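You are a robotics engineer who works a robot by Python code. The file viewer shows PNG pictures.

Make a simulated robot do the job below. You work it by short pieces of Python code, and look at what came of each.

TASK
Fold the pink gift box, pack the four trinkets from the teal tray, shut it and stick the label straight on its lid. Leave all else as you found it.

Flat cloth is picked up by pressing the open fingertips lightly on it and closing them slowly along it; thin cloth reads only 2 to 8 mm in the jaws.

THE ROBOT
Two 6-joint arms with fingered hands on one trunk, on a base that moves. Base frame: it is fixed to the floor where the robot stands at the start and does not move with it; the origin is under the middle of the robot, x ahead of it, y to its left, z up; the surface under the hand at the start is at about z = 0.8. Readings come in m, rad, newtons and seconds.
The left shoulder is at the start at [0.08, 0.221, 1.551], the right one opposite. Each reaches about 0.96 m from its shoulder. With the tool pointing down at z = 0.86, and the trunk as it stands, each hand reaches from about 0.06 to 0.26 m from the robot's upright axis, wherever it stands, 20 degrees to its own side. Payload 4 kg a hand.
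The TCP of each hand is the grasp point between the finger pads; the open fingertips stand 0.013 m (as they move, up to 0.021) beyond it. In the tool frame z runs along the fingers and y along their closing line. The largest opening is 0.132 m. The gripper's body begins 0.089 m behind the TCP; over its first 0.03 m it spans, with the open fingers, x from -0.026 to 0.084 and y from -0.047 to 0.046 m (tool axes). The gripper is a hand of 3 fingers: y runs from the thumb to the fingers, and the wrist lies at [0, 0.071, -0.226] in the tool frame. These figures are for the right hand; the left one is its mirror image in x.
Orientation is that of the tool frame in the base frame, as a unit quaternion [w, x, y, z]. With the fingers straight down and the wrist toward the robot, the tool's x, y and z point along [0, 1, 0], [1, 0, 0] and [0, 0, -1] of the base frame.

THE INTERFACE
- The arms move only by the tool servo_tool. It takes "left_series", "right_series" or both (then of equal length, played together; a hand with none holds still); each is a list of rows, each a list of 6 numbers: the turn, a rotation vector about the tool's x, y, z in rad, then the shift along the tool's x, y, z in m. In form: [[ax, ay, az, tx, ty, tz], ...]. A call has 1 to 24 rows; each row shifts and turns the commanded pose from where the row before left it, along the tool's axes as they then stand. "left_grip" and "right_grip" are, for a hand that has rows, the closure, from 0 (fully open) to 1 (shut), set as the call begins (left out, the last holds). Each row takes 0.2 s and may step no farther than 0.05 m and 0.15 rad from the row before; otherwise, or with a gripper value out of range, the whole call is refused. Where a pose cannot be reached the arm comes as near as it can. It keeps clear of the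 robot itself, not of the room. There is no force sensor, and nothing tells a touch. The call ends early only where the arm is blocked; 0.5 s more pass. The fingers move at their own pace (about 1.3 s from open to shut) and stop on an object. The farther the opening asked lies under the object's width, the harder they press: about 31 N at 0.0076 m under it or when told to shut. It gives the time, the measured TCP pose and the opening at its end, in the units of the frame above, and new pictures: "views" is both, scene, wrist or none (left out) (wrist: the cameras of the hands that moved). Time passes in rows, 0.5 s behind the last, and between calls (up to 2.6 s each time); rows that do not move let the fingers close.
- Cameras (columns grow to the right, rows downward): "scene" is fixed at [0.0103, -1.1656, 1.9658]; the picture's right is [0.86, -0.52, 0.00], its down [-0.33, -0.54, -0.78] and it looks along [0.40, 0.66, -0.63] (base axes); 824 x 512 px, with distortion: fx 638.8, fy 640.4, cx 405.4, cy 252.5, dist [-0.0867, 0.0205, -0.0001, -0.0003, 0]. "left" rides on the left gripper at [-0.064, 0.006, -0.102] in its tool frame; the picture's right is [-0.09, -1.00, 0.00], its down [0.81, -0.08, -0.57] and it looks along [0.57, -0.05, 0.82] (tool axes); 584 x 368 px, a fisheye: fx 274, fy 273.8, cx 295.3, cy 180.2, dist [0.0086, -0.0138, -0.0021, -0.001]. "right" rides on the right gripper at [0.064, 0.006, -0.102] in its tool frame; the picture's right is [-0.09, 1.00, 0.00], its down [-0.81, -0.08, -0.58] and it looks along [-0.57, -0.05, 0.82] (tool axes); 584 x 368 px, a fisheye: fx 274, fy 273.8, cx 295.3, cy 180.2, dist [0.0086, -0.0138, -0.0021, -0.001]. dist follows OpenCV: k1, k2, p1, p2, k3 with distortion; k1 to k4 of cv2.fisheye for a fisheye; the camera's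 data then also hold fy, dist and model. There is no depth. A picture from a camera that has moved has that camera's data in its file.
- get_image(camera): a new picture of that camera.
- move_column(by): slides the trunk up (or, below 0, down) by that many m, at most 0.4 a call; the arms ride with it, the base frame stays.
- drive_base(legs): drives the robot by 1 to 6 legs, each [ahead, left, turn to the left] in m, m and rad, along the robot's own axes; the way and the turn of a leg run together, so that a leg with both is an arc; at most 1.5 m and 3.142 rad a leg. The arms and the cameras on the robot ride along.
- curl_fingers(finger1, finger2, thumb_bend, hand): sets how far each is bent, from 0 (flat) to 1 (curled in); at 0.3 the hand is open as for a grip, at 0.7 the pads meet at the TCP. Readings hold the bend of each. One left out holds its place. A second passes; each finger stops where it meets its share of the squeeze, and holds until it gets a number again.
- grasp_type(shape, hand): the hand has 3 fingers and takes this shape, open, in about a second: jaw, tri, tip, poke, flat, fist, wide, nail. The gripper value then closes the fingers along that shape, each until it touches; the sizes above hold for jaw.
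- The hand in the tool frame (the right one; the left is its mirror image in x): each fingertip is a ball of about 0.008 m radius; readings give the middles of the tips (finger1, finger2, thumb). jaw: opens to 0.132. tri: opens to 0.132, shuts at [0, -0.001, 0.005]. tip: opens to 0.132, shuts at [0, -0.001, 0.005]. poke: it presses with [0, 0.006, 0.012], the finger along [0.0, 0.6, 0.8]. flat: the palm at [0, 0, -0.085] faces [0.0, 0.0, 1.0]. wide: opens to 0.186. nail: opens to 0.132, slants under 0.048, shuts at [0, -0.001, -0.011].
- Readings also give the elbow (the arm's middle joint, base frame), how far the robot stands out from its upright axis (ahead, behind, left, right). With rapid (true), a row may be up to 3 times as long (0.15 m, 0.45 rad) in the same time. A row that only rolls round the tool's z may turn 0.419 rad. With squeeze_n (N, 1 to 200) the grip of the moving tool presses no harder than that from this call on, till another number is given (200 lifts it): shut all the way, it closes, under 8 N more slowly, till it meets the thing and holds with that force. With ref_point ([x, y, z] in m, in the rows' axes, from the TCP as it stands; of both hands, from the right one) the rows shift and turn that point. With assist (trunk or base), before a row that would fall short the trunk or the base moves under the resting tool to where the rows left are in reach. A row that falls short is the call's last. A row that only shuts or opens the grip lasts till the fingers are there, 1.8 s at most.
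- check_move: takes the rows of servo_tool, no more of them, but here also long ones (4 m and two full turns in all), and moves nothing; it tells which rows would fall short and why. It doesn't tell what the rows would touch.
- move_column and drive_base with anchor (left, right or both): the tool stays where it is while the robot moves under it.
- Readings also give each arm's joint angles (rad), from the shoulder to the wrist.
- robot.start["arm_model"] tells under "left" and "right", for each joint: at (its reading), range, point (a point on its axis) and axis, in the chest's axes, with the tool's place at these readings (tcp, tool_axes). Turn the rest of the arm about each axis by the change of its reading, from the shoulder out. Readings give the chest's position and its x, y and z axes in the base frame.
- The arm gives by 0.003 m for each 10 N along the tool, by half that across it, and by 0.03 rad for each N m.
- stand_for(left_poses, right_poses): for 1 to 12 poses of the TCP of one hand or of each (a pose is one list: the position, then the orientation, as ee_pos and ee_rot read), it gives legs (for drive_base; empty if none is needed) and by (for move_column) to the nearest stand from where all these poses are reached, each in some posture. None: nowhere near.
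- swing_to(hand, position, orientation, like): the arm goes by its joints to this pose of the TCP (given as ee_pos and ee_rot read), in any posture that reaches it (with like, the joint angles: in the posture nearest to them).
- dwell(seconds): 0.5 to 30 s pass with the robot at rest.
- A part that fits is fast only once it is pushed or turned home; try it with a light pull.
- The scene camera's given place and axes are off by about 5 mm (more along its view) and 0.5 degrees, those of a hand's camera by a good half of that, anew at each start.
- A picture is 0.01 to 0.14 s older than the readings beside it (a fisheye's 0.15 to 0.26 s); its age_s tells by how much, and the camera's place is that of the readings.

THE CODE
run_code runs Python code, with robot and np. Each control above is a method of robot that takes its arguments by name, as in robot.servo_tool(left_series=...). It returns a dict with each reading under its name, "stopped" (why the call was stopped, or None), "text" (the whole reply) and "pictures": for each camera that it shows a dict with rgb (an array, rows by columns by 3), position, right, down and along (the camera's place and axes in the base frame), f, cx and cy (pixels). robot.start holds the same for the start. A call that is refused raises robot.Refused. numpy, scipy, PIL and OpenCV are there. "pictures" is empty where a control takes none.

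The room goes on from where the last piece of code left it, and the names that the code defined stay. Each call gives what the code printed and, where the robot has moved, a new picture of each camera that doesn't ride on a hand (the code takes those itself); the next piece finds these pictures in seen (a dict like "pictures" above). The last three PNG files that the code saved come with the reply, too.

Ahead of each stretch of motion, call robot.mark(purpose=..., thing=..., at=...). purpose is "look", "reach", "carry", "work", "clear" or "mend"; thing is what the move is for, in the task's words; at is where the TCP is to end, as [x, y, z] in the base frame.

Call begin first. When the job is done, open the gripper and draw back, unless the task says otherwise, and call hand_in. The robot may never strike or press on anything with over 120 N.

Request:
begin()

```text
The code runs in /workdir/runs/start0.
t: 0.0
left_ee_pos: [0.682, 0.0351, 1.1354]
left_ee_rot: [-0.001, 0.707, 0.708, 0.0]
left_finger_gap: 0.1319
left_shape: jaw
left_bend: [0.3, 0.3, 0.3]
left_fingertips: [[-0.012, 0.0736, 0.0056], [0.0126, 0.0739, 0.0052], [0.0, -0.0754, 0.0032]]
left_joint angles: [-0.267, 1.302, 0.0, 0.012, 0.187, -1.986, 0.283]
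left_elbow: [0.4383, 0.1235, 1.487]
right_ee_pos: [0.5327, -0.4228, 0.8974]
right_ee_rot: [-0.001, 0.707, 0.707, -0.001]
right_finger_gap: 0.132
right_shape: jaw
right_bend: [0.3, 0.3, 0.3]
right_fingertips: [[0.0125, 0.0745, 0.0052], [-0.0122, 0.0736, 0.0047], [-0.0008, -0.0746, 0.0045]]
right_joint angles: [0.372, 0.593, 0.0, 0.684, -0.251, -1.927, -0.379]
right_elbow: [0.3022, -0.3055, 1.259]
trunk travel left (down, up): [-0.803, 0.037]
robot x, y, heading: [0.0025, 0.0016, -0.002]
stands out: [0.815, 0.29, 0.307, 0.475]
chest position: [0.0059, -0.0014, 1.5497]
chest axes: [[1.0, 0.0, -0.0038], [0.0, 1.0, 0.0011], [0.0038, -0.0011, 1.0]]
at 0 s; pictures: scene
```

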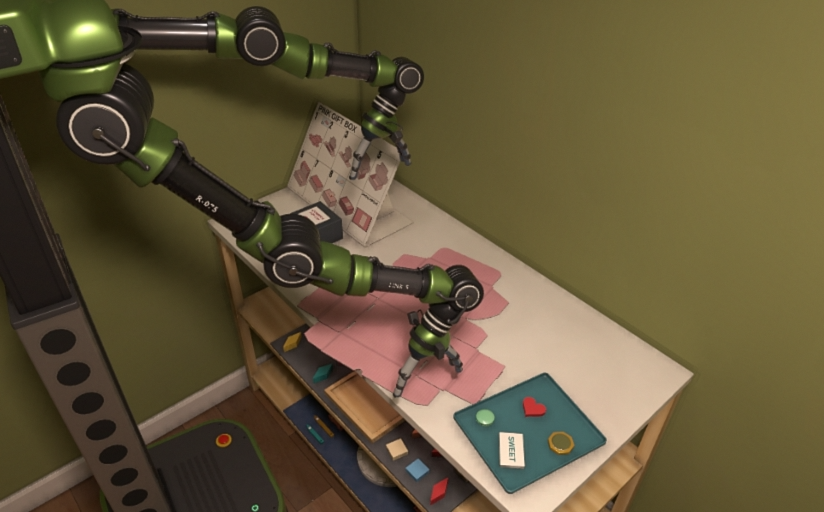

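```python
from PIL import Image
import cv2, json
P={}
for c in ['scene','left','right']:
    r=robot.get_image(c)
    P[c]=r['pictures'][c]
    print(c,{k:(v if k!='rgb' else v.shape) for k,v in P[c].items()})
Image.fromarray(P['left']['rgb']).resize((1168,736),Image.LANCZOS).save('l.png')
Image.fromarray(P['right']['rgb']).resize((1168,736),Image.LANCZOS).save('r.png')
Image.fromarray(P['scene']['rgb']).resize((1648,1024),Image.LANCZOS).save('s.png')
print(robot.start.keys())
print(robot.start['arm_model'])
print([m for m in dir(robot) if not m.startswith('_')])
```

```text
Traceback (most recent call last):
  File "code1", line 5, in <module>
    r=robot.get_image(c)
TypeError: Robot.__getattr__.<locals>.call() takes 0 positional arguments but 1 was given
at 0 s; pictures: none, as the robot has not moved
```

```python
P={}
for c in ['scene','left','right']:
    r=robot.get_image(camera=c)
    P[c]=r['pictures'][c]
    print(c,{k:(v if k!='rgb' else v.shape) for k,v in P[c].items()})
Image.fromarray(P['left']['rgb']).resize((1168,736),Image.LANCZOS).save('l.png')
Image.fromarray(P['right']['rgb']).resize((1168,736),Image.LANCZOS).save('r.png')
Image.fromarray(P['scene']['rgb']).resize((1648,1024),Image.LANCZOS).save('s.png')
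print(robot.start.keys())
print(robot.start['arm_model'])
print([m for m in dir(robot) if not m.startswith('_')])
```

```text
scene {'position': array([ 0.0103, -1.1656,  1.9658]), 'right': array([ 0.8562, -0.5167,  0.    ]), 'down': array([-0.3258, -0.5399, -0.7761]), 'along': array([ 0.401 ,  0.6645, -0.6306]), 'f': 638.8, 'cx': 405.4, 'cy': 252.5, 'fy': 640.4, 'dist': array([-0.0867,  0.0205, -0.0001, -0.0003,  0.    ]), 'model': 'radial', 'age_s': 0.051, 'rgb': (512, 824, 3)}
left {'position': array([ 0.6895, -0.0269,  1.237 ]), 'right': array([-0.9958, -0.0912,  0.0012]), 'down': array([-0.0737,  0.8137,  0.5767]), 'along': array([-0.0536,  0.5742, -0.8169]), 'f': 274.0, 'cx': 295.3, 'cy': 180.2, 'fy': 273.8, 'dist': array([ 0.0086, -0.0138, -0.0021, -0.001 ]), 'model': 'fisheye', 'age_s': 0.206, 'rgb': (368, 584, 3)}
right {'position': array([ 0.5382, -0.3607,  0.9999]), 'right': array([ 0.9957, -0.0929, -0.0025]), 'down': array([-0.0746, -0.8158,  0.5735]), 'along': array([-0.0554, -0.5708, -0.8192]), 'f': 274.0, 'cx': 295.3, 'cy': 180.2, 'fy': 273.8, 'dist': array([ 0.0086, -0.0138, -0.0021, -0.001 ]), 'model': 'fisheye', 'age_s': 0.214, 'rgb': (368, 584, 3)}
dict_keys(['stopped', 'text', 't', 'left_ee_pos', 'left_ee_rot', 'left_finger_gap', 'left_shape', 'left_bend', 'left_fingertips', 'left_joint angles', 'left_elbow', 'right_ee_pos', 'right_ee_rot', 'right_finger_gap', 'right_shape', 'right_bend', 'right_fingertips', 'right_joint angles', 'right_elbow', 'trunk travel left (down, up)', 'robot x, y, heading', 'stands out', 'chest position', 'chest axes', 'pictures', 'arm_model'])
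{'left': {'at': [-0.26721, 1.30114, 0.0, 0.01274, 0.18588, -1.98653, 0.28274], 'range': [[-1.8675, 1.8675], [-1.15192, 2.16421], [0.0, 0.0], [0.03491, 2.56563], [-2.86234, 2.86234], [-2.00713, 2.00713], [-3.00197, 3.00197]], 'point': [[0.0738, 0.2227, 0.1038], [0.0742, 0.2226, 0.0002], [0.1789, 0.1939, -0.0294], [0.4328, 0.1244, -0.0617], [0.5258, 0.0989, -0.1258], [0.743, 0.0394, -0.184], [0.6983, 0.0394, -0.2379]], 'axis': [[-0.0038, 0.0011, 1.0], [-0.2641, -0.9645, 0.0001], [0.0, 0.0, 0.0], [-0.2641, -0.9645, 0.0001], [-0.9338, 0.2557, 0.2503], [-0.2149, -0.9601, 0.1791], [0.6389, 0.0005, 0.7693]], 'slides': [False, False, False, False, False, False, False], 'tcp': [0.6734, 0.0393, -0.41], 'tool_axes': [[0.0002, 1.0, -0.0008], [1.0, -0.0002, 0.0051], [0.0051, -0.0008, -1.0]]}, 'right': {'at': [0.37158, 0.59271, 0.0, 0.68417, -0.2508, -1.92737, -0.37961], 'range': [[-1.8675, 1.8675], [-1.15192, 2.16421], [0.0, 0.0], [0.03491, 2.56563], [-2.86234, 2.86234], [-2.00713, 2.00713], [-3.00197, 3.00197]], 'point': [[0.0738, -0.219, 0.1043], [0.0742, -0.2191, 0.0007], [0.1331, -0.242, -0.0924], [0.2998, -0.3069, -0.2882], [0.3874, -0.341, -0.3559], [0.595, -0.4219, -0.4224], [0.5504, -0.4219, -0.4763]], 'axis': [[0.0038, -0.0011, -1.0], [-0.363, -0.9318, -0.0003], [0.0, 0.0, 0.0], [-0.363, -0.9318, -0.0003], [0.8929, -0.3478, -0.2861], [-0.2855, -0.9285, 0.2375], [-0.6379, -0.0008, -0.7701]], 'slides': [False, False, False, False, False, False, False], 'tcp': [0.5257, -0.4221, -0.6485], 'tool_axes': [[0.0002, 1.0, -0.0012], [1.0, -0.0002, 0.0063], [0.0063, -0.0012, -1.0]]}}
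['Refused', 'start']
at 0 s; pictures: l.png, r.png, s.png
```

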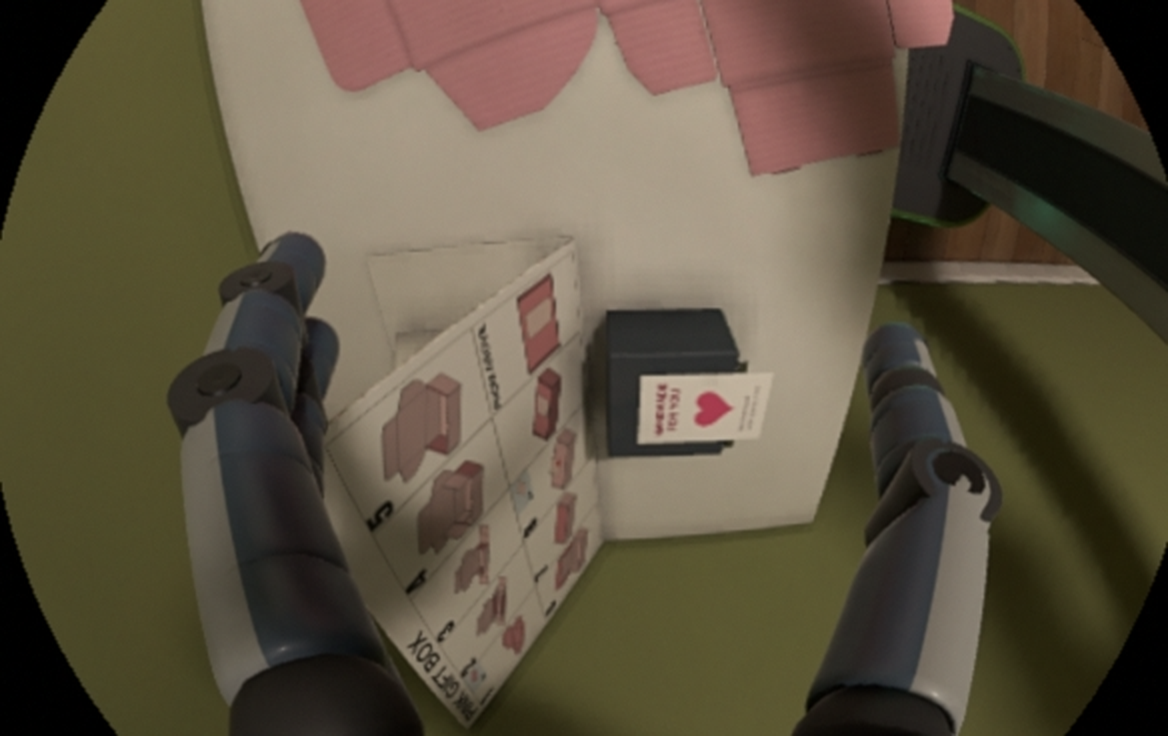

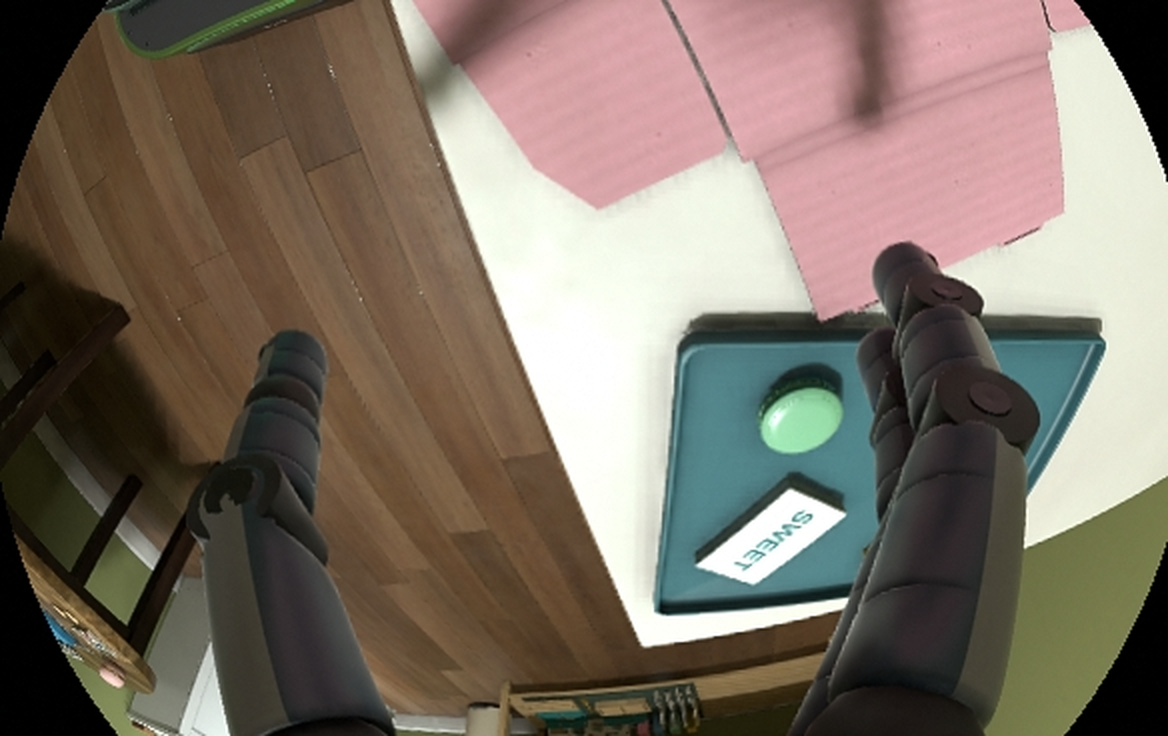

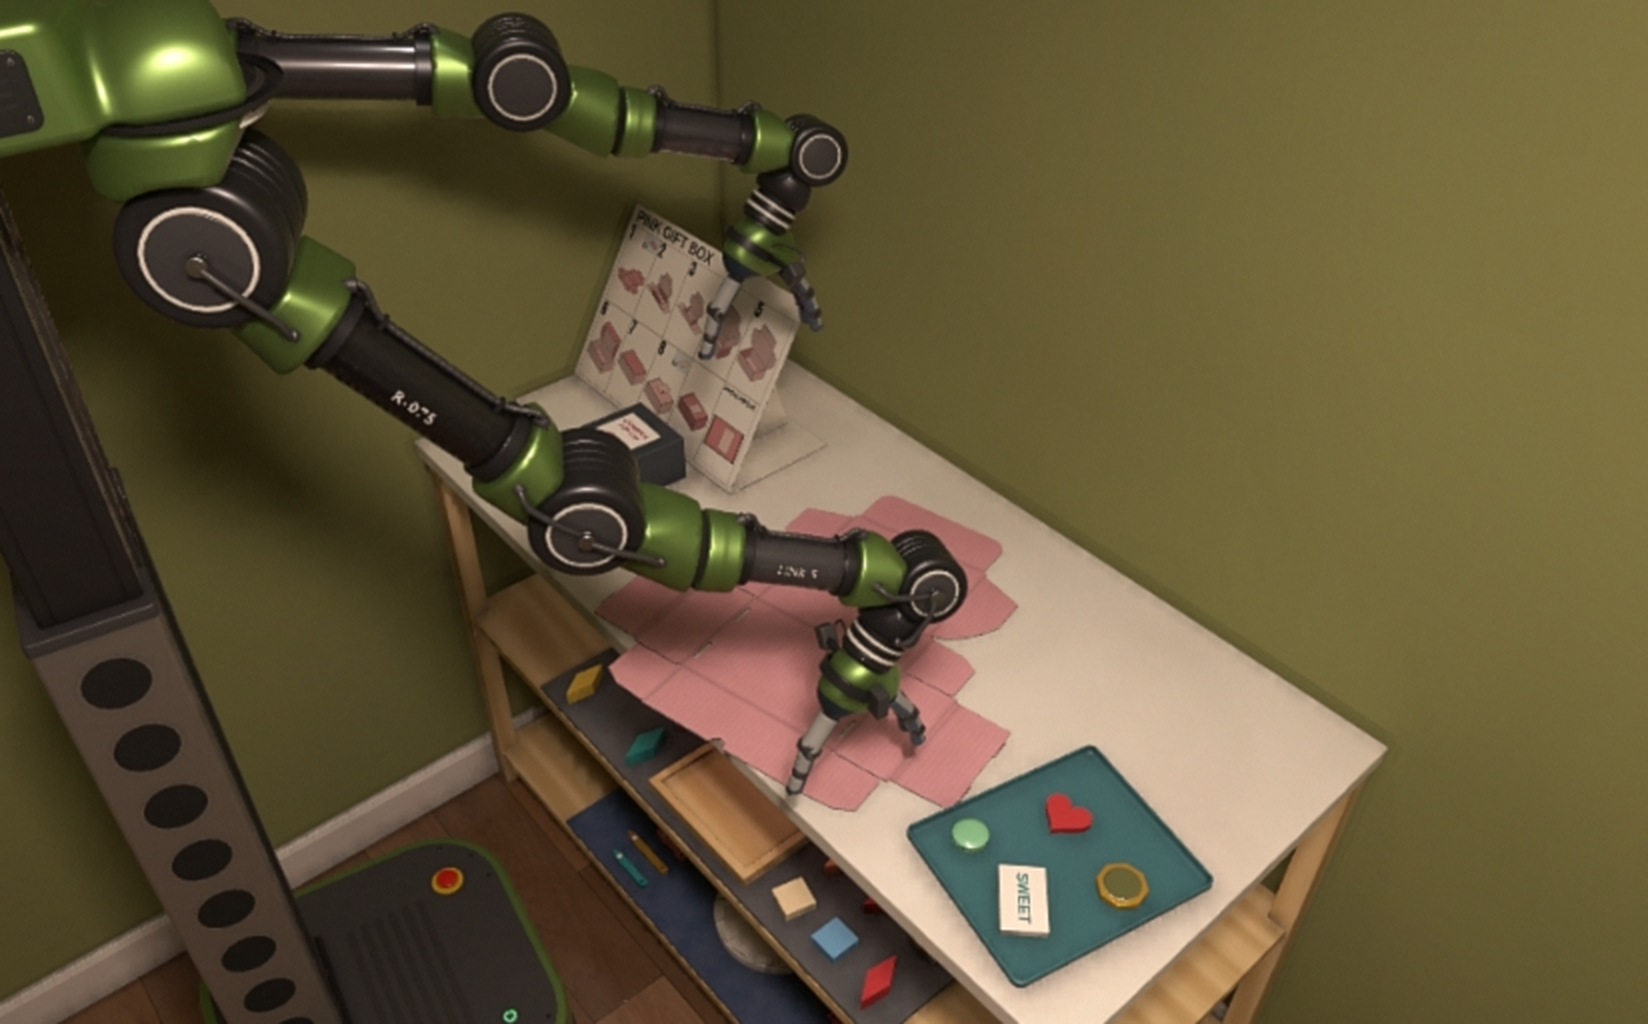

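```python
from scipy.spatial.transform import Rotation as Rot
def proj(p, X):
    X=np.asarray(X,float); sh=X.shape[:-1]; X=X.reshape(-1,3)-p['position']
    x=X@p['right']; y=X@p['down']; z=X@p['along']
    d=p['dist']
    if p['model']=='fisheye':
        r=np.hypot(x,y); th=np.arctan2(r,z)
        td=th*(1+d[0]*th**2+d[1]*th**4+d[2]*th**6+d[3]*th**8)
        s=np.where(r>1e-9,td/np.maximum(r,1e-9),0)
        u=p['f']*x*s+p['cx']; v=p['fy']*y*s+p['cy']
        bad=th>1.45
    else:
        a=x/z;b=y/z;r2=a*a+b*b
        k=1+d[0]*r2+d[1]*r2**2+d[4]*r2**3
        u=p['f']*(a*k+2*d[2]*a*b+d[3]*(r2+2*a*a))+p['cx']
        v=p['fy']*(b*k+d[2]*(r2+2*b*b)+2*d[3]*a*b)+p['cy']
        bad=(z<=0)|(r2>1.5)
    u=np.where(bad,-1e4,u);v=np.where(bad,-1e4,v)
    return np.stack([u,v],-1).reshape(sh+(2,))
def ray(p,u,v):
    K=np.array([[p['f'],0,p['cx']],[0,p['fy'],p['cy']],[0,0,1]])
    if p['model']=='fisheye':
        a=(u-p['cx'])/p['f'];b=(v-p['cy'])/p['fy'];td=np.hypot(a,b);th=td;d=p['dist']
        for i in range(30):
            th=th-(th*(1+d[0]*th**2+d[1]*th**4+d[2]*th**6+d[3]*th**8)-td)/(1+3*d[0]*th**2+5*d[1]*th**4+7*d[2]*th**6+9*d[3]*th**8)
        s=np.sin(th)/max(td,1e-9)
        c=np.array([a*s,b*s,np.cos(th)])
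    else:
        q=cv2.undistortPoints(np.array([[[u,v]]],float),K,np.array(p['dist'],float))[0,0]
        c=np.array([q[0],q[1],1.]);c/=np.linalg.norm(c)
    return c[0]*p['right']+c[1]*p['down']+c[2]*p['along']
def onz(p,u,v,z):
    d=ray(p,u,v); return p['position']+d*(z-p['position'][2])/d[2]
def tri(obs):
    A=np.zeros((3,3));b=np.zeros(3)
    for p,u,v in obs:
        d=ray(p,u,v);M=np.eye(3)-np.outer(d,d);A+=M;b+=M@p['position']
    X=np.linalg.solve(A,b)
    return X,[np.linalg.norm((np.eye(3)-np.outer(ray(p,u,v),ray(p,u,v)))@(X-p['position'])) for p,u,v in obs]
def plane_img(p,O,ex,ey,w,h,res):
    uu,vv=np.meshgrid(np.arange(int(w/res))*res,np.arange(int(h/res))*res)
    X=np.asarray(O)+uu[...,None]*np.asarray(ex)+vv[...,None]*np.asarray(ey)
    m=proj(p,X).astype(np.float32)
    return cv2.remap(p['rgb'],m[...,0],m[...,1],cv2.INTER_CUBIC)
def ortho(p,z,x0,x1,y0,y1,res=0.001,grid=0.05):
    im=plane_img(p,[x1,y1,z],[0,-1,0],[-1,0,0],y1-y0,x1-x0,res).copy()
    if grid:
        ov=im.copy()
        for x in np.arange(np.ceil(x0/grid)*grid,x1,grid):
            r=int(round((x1-x)/res));cv2.line(ov,(0,r),(im.shape[1],r),(0,0,255),1);cv2.putText(im,'%.2f'%x,(2,r-2),0,0.4,(0,255,255),1);cv2.putText(ov,'%.2f'%x,(2,r-2),0,0.4,(0,255,255),1)
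        for y in np.arange(np.ceil(y0/grid)*grid,y1,grid):
            c=int(round((y1-y)/res));cv2.line(ov,(c,0),(c,im.shape[0]),(0,0,255),1);cv2.putText(im,'%.2f'%y,(c+2,12),0,0.4,(0,255,255),1);cv2.putText(ov,'%.2f'%y,(c+2,12),0,0.4,(0,255,255),1)
        im=cv2.addWeighted(im,0.75,ov,0.25,0)
    return im
def save(im,n): Image.fromarray(im).save(n)
def crop(p,u0,v0,u1,v1,s):
    return np.array(Image.fromarray(p['rgb'][v0:v1,u0:u1]).resize((int((u1-u0)*s),int((v1-v0)*s)),Image.LANCZOS))
P0=dict(P)
save(crop(P['scene'],270,90,430,260,7),'a.png')
save(np.rot90(crop(P['left'],150,110,400,368,5),2).copy(),'b.png')
save(ortho(P['scene'],0.8,0.35,1.05,-0.85,0.5,0.001),'c.png')
print(tri([(P['scene'],1009/2,733/2),(P['right'],1063/2,212/2)]))
print(tri([(P['scene'],946/2,806/2),(P['right'],820/2,320/2)]))
print(tri([(P['scene'],855/2,811/2),(P['right'],598/2,209/2)]))
print(tri([(P['scene'],596/2,610/2),(P['left'],898/2,148/2)]))
print(tri([(P['scene'],804/2,508/2),(P['left'],480/2,129/2)]))
print(tri([(P['scene'],826/2,444/2),(P['left'],368/2,256/2)]))
```

```text
(array([ 0.73445268, -0.42812397,  0.81441668]), [np.float64(0.01075041321506978), np.float64(0.010750413215069745)])
(array([ 0.61291758, -0.47826218,  0.8087115 ]), [np.float64(0.011196260506099452), np.float64(0.011196260506099405)])
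(array([ 0.52518974, -0.42761523,  0.79413434]), [np.float64(0.009725275590573111), np.float64(0.009725275590573233)])
(array([0.40202582, 0.03263457, 0.78613984]), [np.float64(0.002841955895093649), np.float64(0.0028419558950935194)])
(array([0.76029235, 0.07198457, 0.78592643]), [np.float64(0.012697639659183907), np.float64(0.012697639659184003)])
(array([0.86936368, 0.19203715, 0.78617723]), [np.float64(0.010679423143709331), np.float64(0.010679423143709189)])
at 0 s; pictures: a.png, b.png, c.png
```

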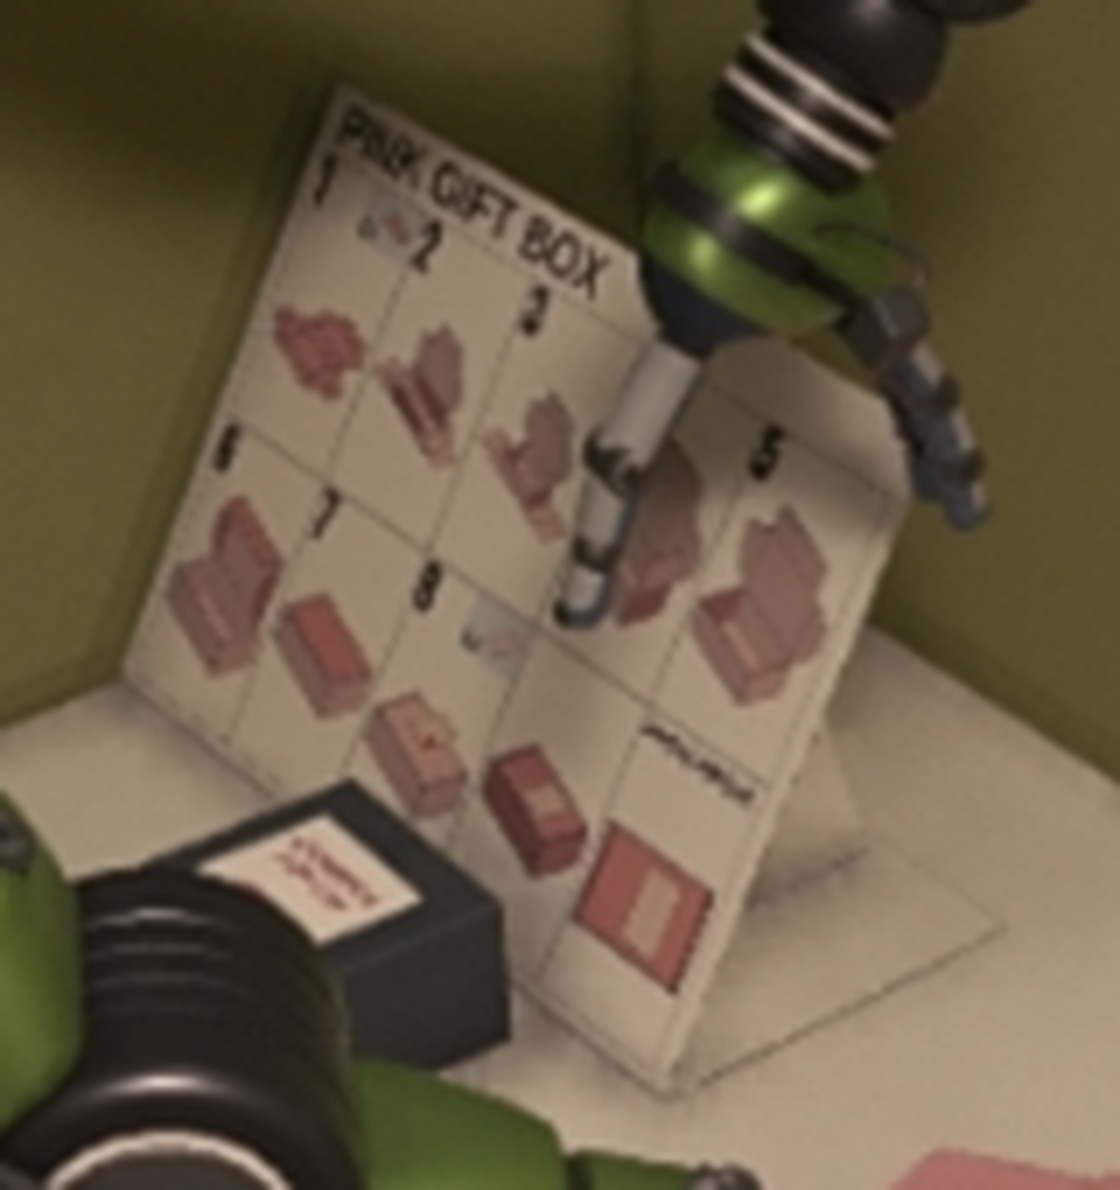

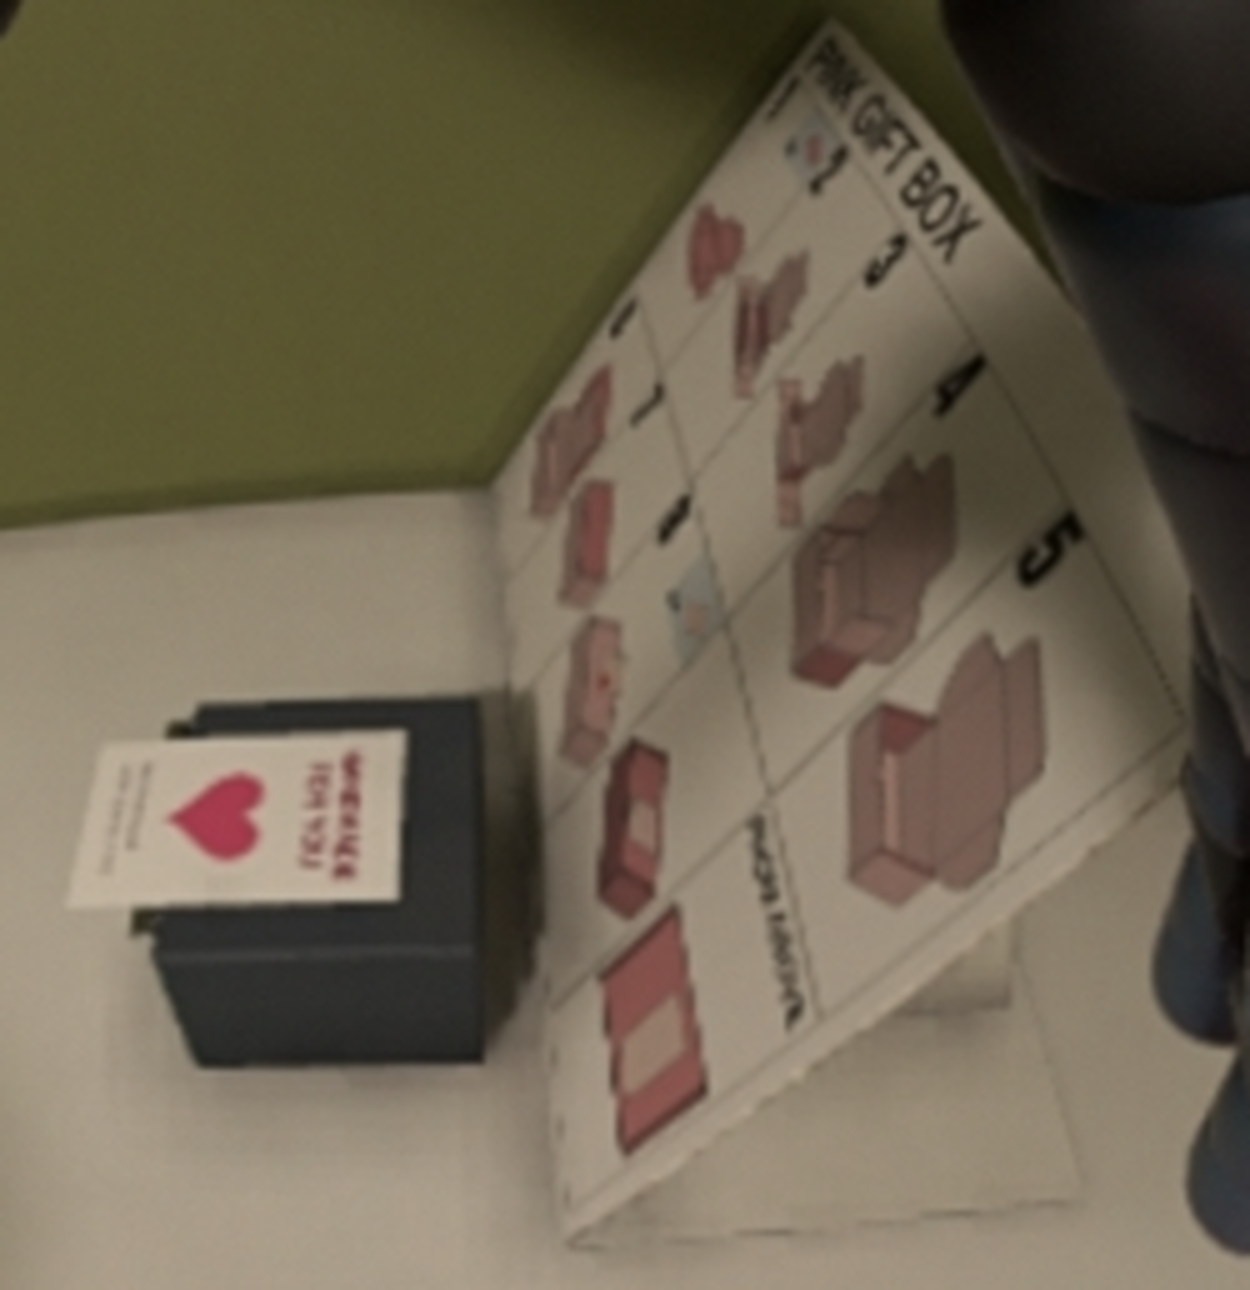

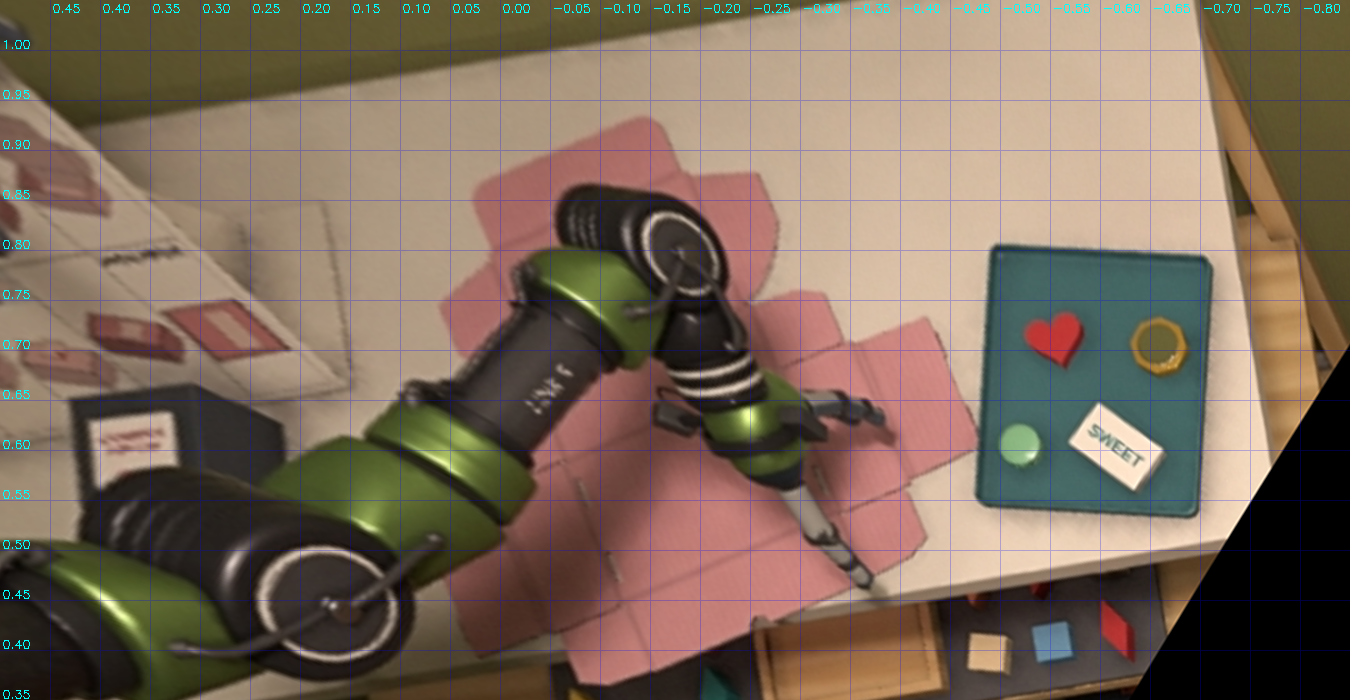

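```python
def avg(c,n=6):
    ps=[robot.get_image(camera=c)['pictures'][c] for i in range(n)]
    p=dict(ps[0]); p['rgb']=np.mean([q['rgb'].astype(float) for q in ps],0).round().astype(np.uint8); return p
for c in P0: P0[c]=avg(c)
L=P0['left'];S=P0['scene'];Rr=P0['right']
def bl(u,v): return (400-u/5-0.5, 368-v/5-0.5)
def al(u,v): return (270+u/7-0.5, 90+v/7-0.5)
cs=[((830,18),(343,85)),((495,487),(122,675)),((570,1245),(668,1100))]
C=[]
for a,b in cs:
    X,e=tri([(L,*bl(*a)),(S,*al(*b))]);print(X,e);C.append(X)
BL=onz(L,*bl(495,487),0.8);BR=onz(L,*bl(570,1245),0.8);print(BL,BR)
def rect_from_rays(p,pts,W,H):
    # homography to ray directions
    d=np.array([ray(p,*q) for q in pts])
    M=np.linalg.solve(d[:3].T,d[3]); A=d[:3].T*M
    s=np.array([[0,0,1],[W,0,1],[W,H,1],[0,H,1]],float)
    N=np.linalg.solve(s[:3].T,s[3]);B=s[:3].T*N
    Hh=A@np.linalg.inv(B)
    uu,vv=np.meshgrid(np.arange(W),np.arange(H))
    D=np.stack([uu,vv,np.ones_like(uu)],-1)@Hh.T
    m=proj(p,p['position']+D).astype(np.float32)
    return cv2.remap(p['rgb'],m[...,0],m[...,1],cv2.INTER_LANCZOS4)
save(rect_from_rays(L,[bl(830,18),bl(1230,740),bl(570,1245),bl(495,487)],1500,1000),'a.png')
save(rect_from_rays(S,[al(343,85),al(935,450),al(668,1100),al(122,675)],1500,1000),'b.png')
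save(np.hstack([ortho(L,0.8,0.35,1.0,-0.15,0.5),ortho(Rr,0.8,0.35,1.0,-0.8,-0.2)]),'c.png')
```

```text
[0.76568778 0.62728098 1.04684119] [np.float64(0.010132049073520085), np.float64(0.010132049073519896)]
[0.61419184 0.62457824 0.761293  ] [np.float64(0.00019965120283013446), np.float64(0.0001996512028301737)]
[0.68329239 0.16897923 0.77473696] [np.float64(0.007823025743284579), np.float64(0.007823025743284405)]
[0.62028624 0.57127523 0.8       ] [0.68928236 0.15311351 0.8       ]
at 0 s; pictures: a.png, b.png, c.png
```

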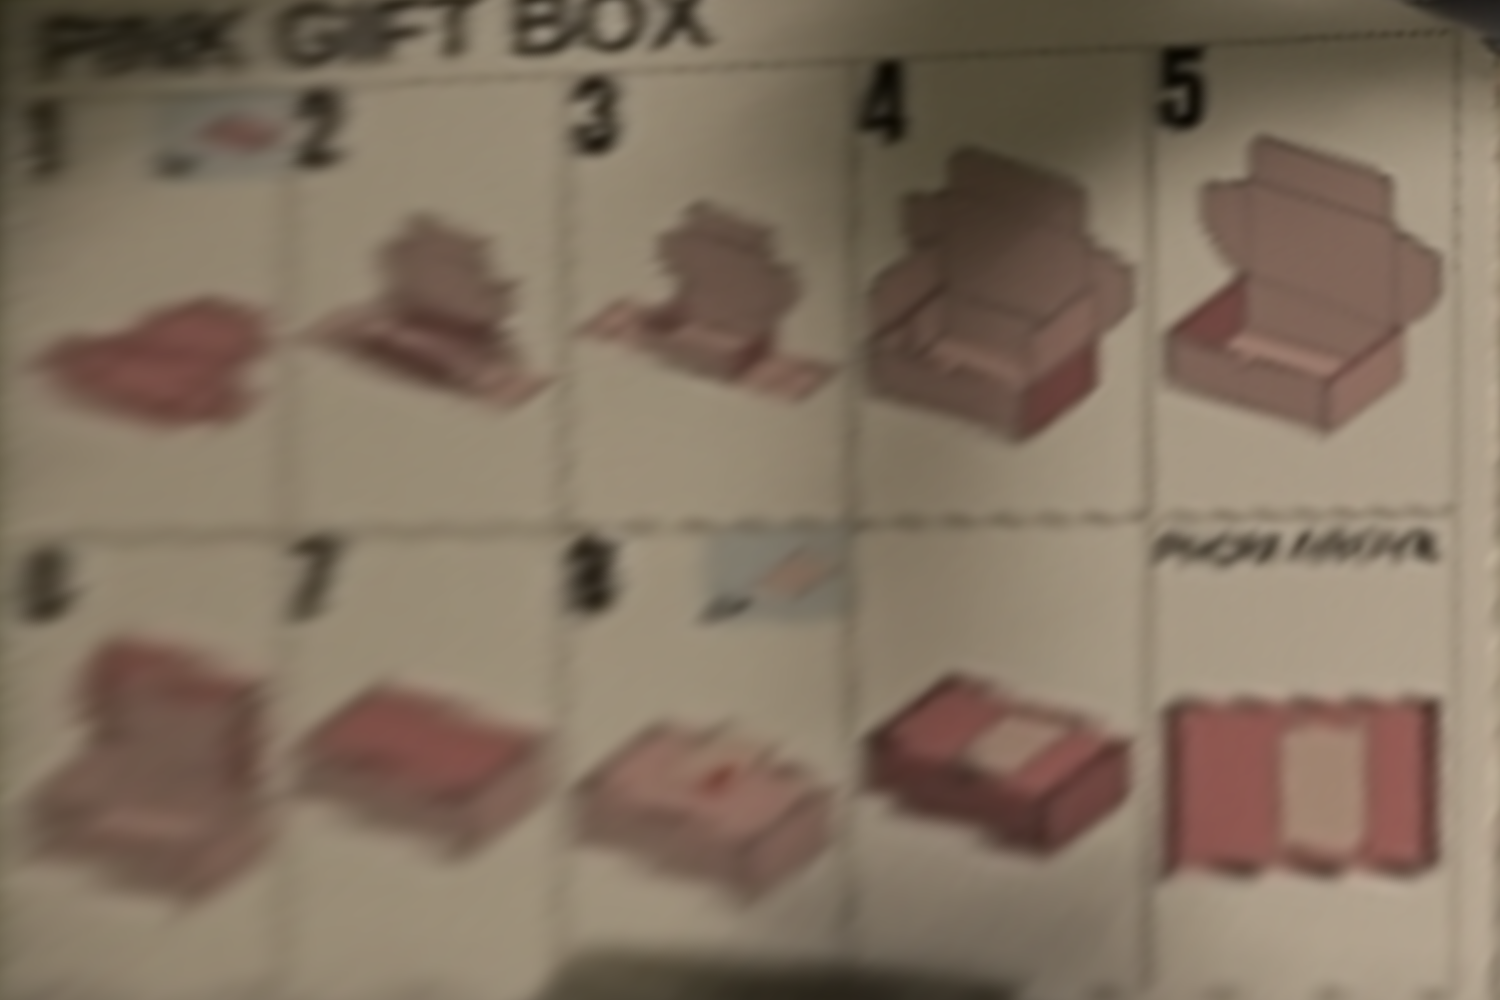

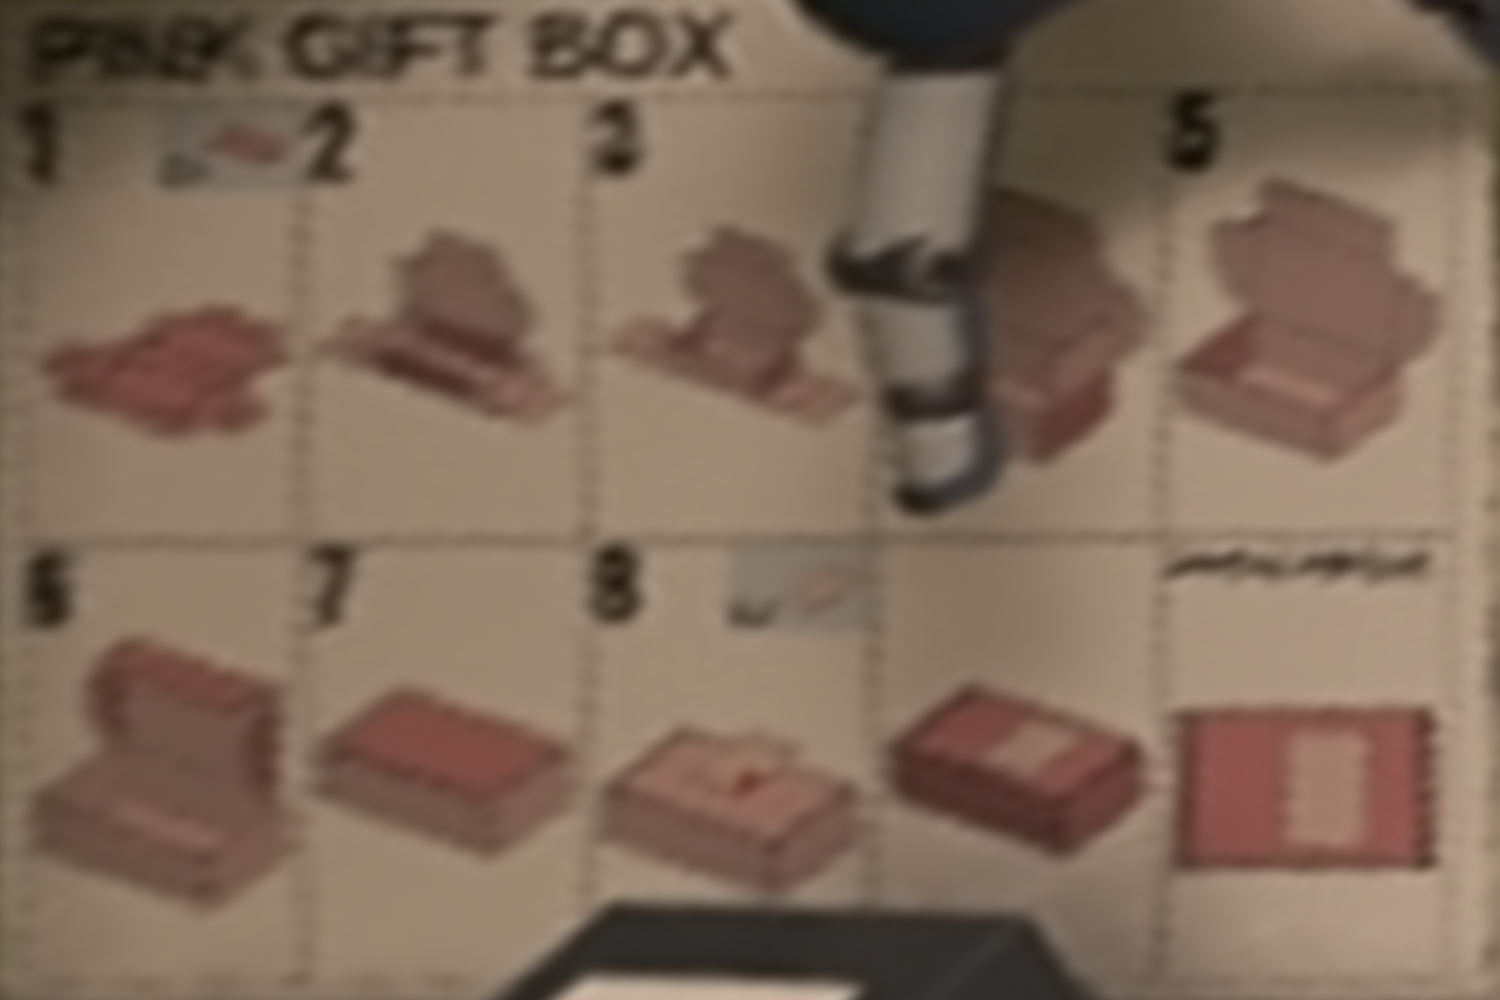

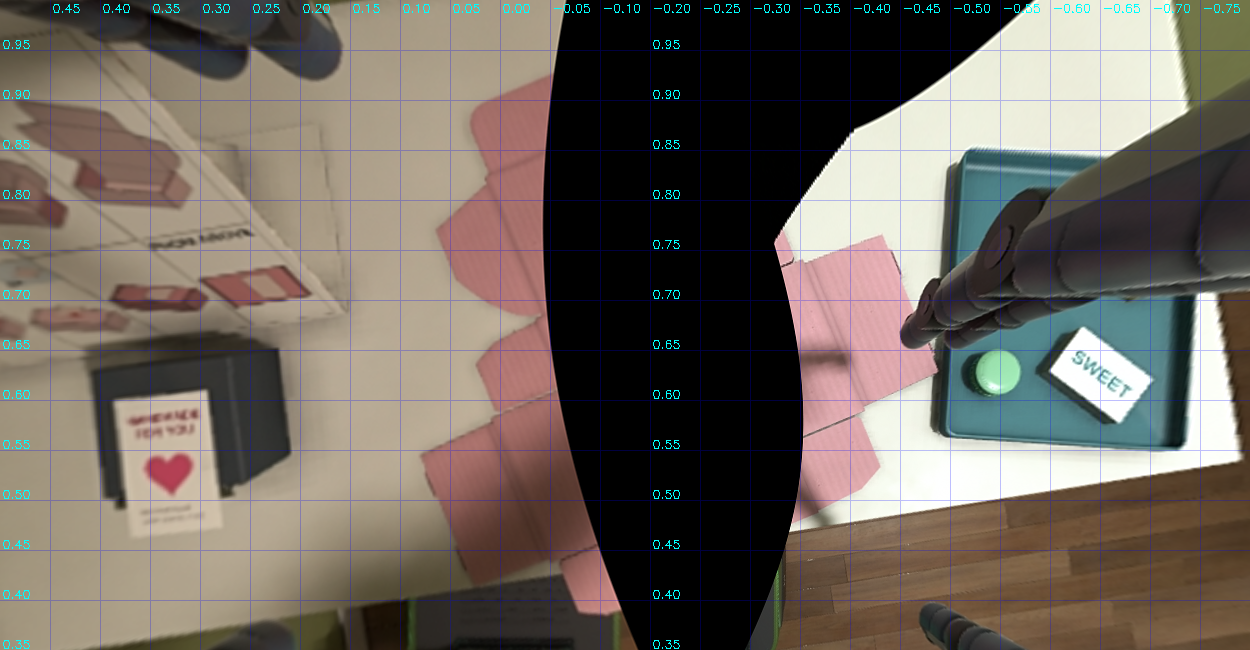

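```python
import time
save(crop(Rr,200,0,584,180,4),'a.png')
save(crop(L,140,0,500,110,4.5),'b.png')
save(crop(S,290,235,530,420,6.5),'c.png')
AM=robot.start['arm_model']
def fk(hand,q,all_=False):
    m=AM[hand];T=np.eye(4);Ts=[]
    for i in range(7):
        a=np.array(m['axis'][i],float)
        if np.linalg.norm(a)>0.5:
            a/=np.linalg.norm(a);p=np.array(m['point'][i])
            R=Rot.from_rotvec(a*(q[i]-m['at'][i])).as_matrix()
            A=np.eye(4);A[:3,:3]=R;A[:3,3]=p-R@p;T=T@A
        Ts.append(T.copy())
    E=np.eye(4);E[:3,:3]=Rot.from_matrix(np.array(m['tool_axes']).T).as_matrix();E[:3,3]=m['tcp']
    if all_: return T@E,[ (Ts[i]@np.r_[m['point'][i],1])[:3] for i in range(7)],[Ts[i][:3,:3]@np.array(m['axis'][i]) for i in range(7)]
    return T@E
for h in ['left','right']:
    T,pts,ax=fk(h,AM[h]['at'],True)
    Ti=np.linalg.inv(T)
    print(h,[ (Ti@np.r_[p,1])[:3].round(3) for p in pts[4:]],[ (Ti[:3,:3]@a).round(3) for a in ax[4:]])
    print(fk(h,[0]*7,True))
print(robot.start['text'])
```

```text
left [array([ 0.059, -0.146, -0.285]), array([-0.   ,  0.071, -0.226]), array([-0.   ,  0.026, -0.172])] [array([ 0.255, -0.933, -0.255]), array([-0.96 , -0.214, -0.179]), array([ 0.   ,  0.643, -0.766])]
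(array([[-1.31684268e-04,  7.63633156e-01,  6.45650359e-01,
         1.68552159e-01],
       [ 9.99999372e-01,  8.19119074e-04, -7.64844767e-04,
         2.21579012e-01],
       [-1.11292535e-03,  6.45649852e-01, -7.63632784e-01,
        -9.34800023e-01],
       [ 0.00000000e+00,  0.00000000e+00,  0.00000000e+00,
         1.00000000e+00]]), [array([0.0738, 0.2227, 0.1038]), array([7.41960897e-02, 2.22601173e-01, 1.99983850e-04]), array([ 0.07456927,  0.22244568, -0.11232458]), array([ 0.11352297,  0.22216907, -0.37466268]), array([ 0.07601326,  0.22201918, -0.48421203]), array([ 0.0769063 ,  0.22173066, -0.71681136]), array([ 0.07720361,  0.2216991 , -0.78683429])], [array([-0.0038,  0.0011,  1.    ]), array([-6.14017476e-05, -1.00000388e+00,  1.14240094e-03]), array([0., 0., 0.]), array([-6.14017476e-05, -1.00000388e+00,  1.14240094e-03]), array([-0.00377259,  0.00112367,  0.99999976]), array([ 1.42837943e-05, -1.00002478e+00,  1.12852995e-03]), array([-0.00371388,  0.00112648,  1.00000044])])
right [array([ 0.081, -0.136, -0.294]), array([-0.   ,  0.071, -0.226]), array([-0.   ,  0.026, -0.172])] [array([-0.347,  0.891,  0.292]), array([-0.929, -0.284, -0.238]), array([-0.   , -0.643,  0.766])]
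(array([[-2.80941512e-05,  7.63667945e-01,  6.45609223e-01,
         1.68484011e-01],
       [ 9.99999400e-01,  7.28544918e-04, -8.18253903e-04,
        -2.20145837e-01],
       [-1.09522960e-03,  6.45608813e-01, -7.63667507e-01,
        -9.34241855e-01],
       [ 0.00000000e+00,  0.00000000e+00,  0.00000000e+00,
         1.00000000e+00]]), [array([ 0.0738, -0.219 ,  0.1043]), array([ 0.0741945 , -0.21909866,  0.00069998]), array([ 0.07458795, -0.21921401, -0.11182141]), array([ 0.11355021, -0.21953368, -0.37415779]), array([ 0.075971  , -0.21965971, -0.4837372 ]), array([ 0.0768287 , -0.21997618, -0.71625384]), array([ 0.07710336, -0.21998777, -0.78621307])], [array([ 0.0038, -0.0011, -1.    ]), array([ 9.56672010e-05, -1.00000949e+00,  1.15479398e-03]), array([0., 0., 0.]), array([ 9.56672010e-05, -1.00000949e+00,  1.15479398e-03]), array([ 0.00363538, -0.00119765, -1.0000369 ]), array([ 8.12681902e-05, -1.00001372e+00,  1.13731735e-03]), array([ 0.00374059, -0.00110147, -0.99997793])])
t: 0.0
left_ee_pos: [0.682, 0.0351, 1.1354]
left_ee_rot: [-0.001, 0.707, 0.708, 0.0]
left_finger_gap: 0.1319
left_shape: jaw
left_bend: [0.3, 0.3, 0.3]
left_fingertips: [[-0.012, 0.0736, 0.0056], [0.0126, 0.0739, 0.0052], [0.0, -0.0754, 0.0032]]
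left_joint angles: [-0.267, 1.302, 0.0, 0.012, 0.187, -1.986, 0.283]
left_elbow: [0.4383, 0.1235, 1.487]
right_ee_pos: [0.5327, -0.4228, 0.8974]
right_ee_rot: [-0.001, 0.707, 0.707, -0.001]
right_finger_gap: 0.132
right_shape: jaw
right_bend: [0.3, 0.3, 0.3]
right_fingertips: [[0.0125, 0.0745, 0.0052], [-0.0122, 0.0736, 0.0047], [-0.0008, -0.0746, 0.0045]]
right_joint angles: [0.372, 0.593, 0.0, 0.684, -0.251, -1.927, -0.379]
right_elbow: [0.3022, -0.3055, 1.259]
trunk travel left (down, up): [-0.803, 0.037]
robot x, y, heading: [0.0025, 0.0016, -0.002]
stands out: [0.815, 0.29, 0.307, 0.475]
chest position: [0.0059, -0.0014, 1.5497]
chest axes: [[1.0, 0.0, -0.0038], [0.0, 1.0, 0.0011], [0.0038, -0.0011, 1.0]]
at 0 s; pictures: a.png, b.png, c.png
```

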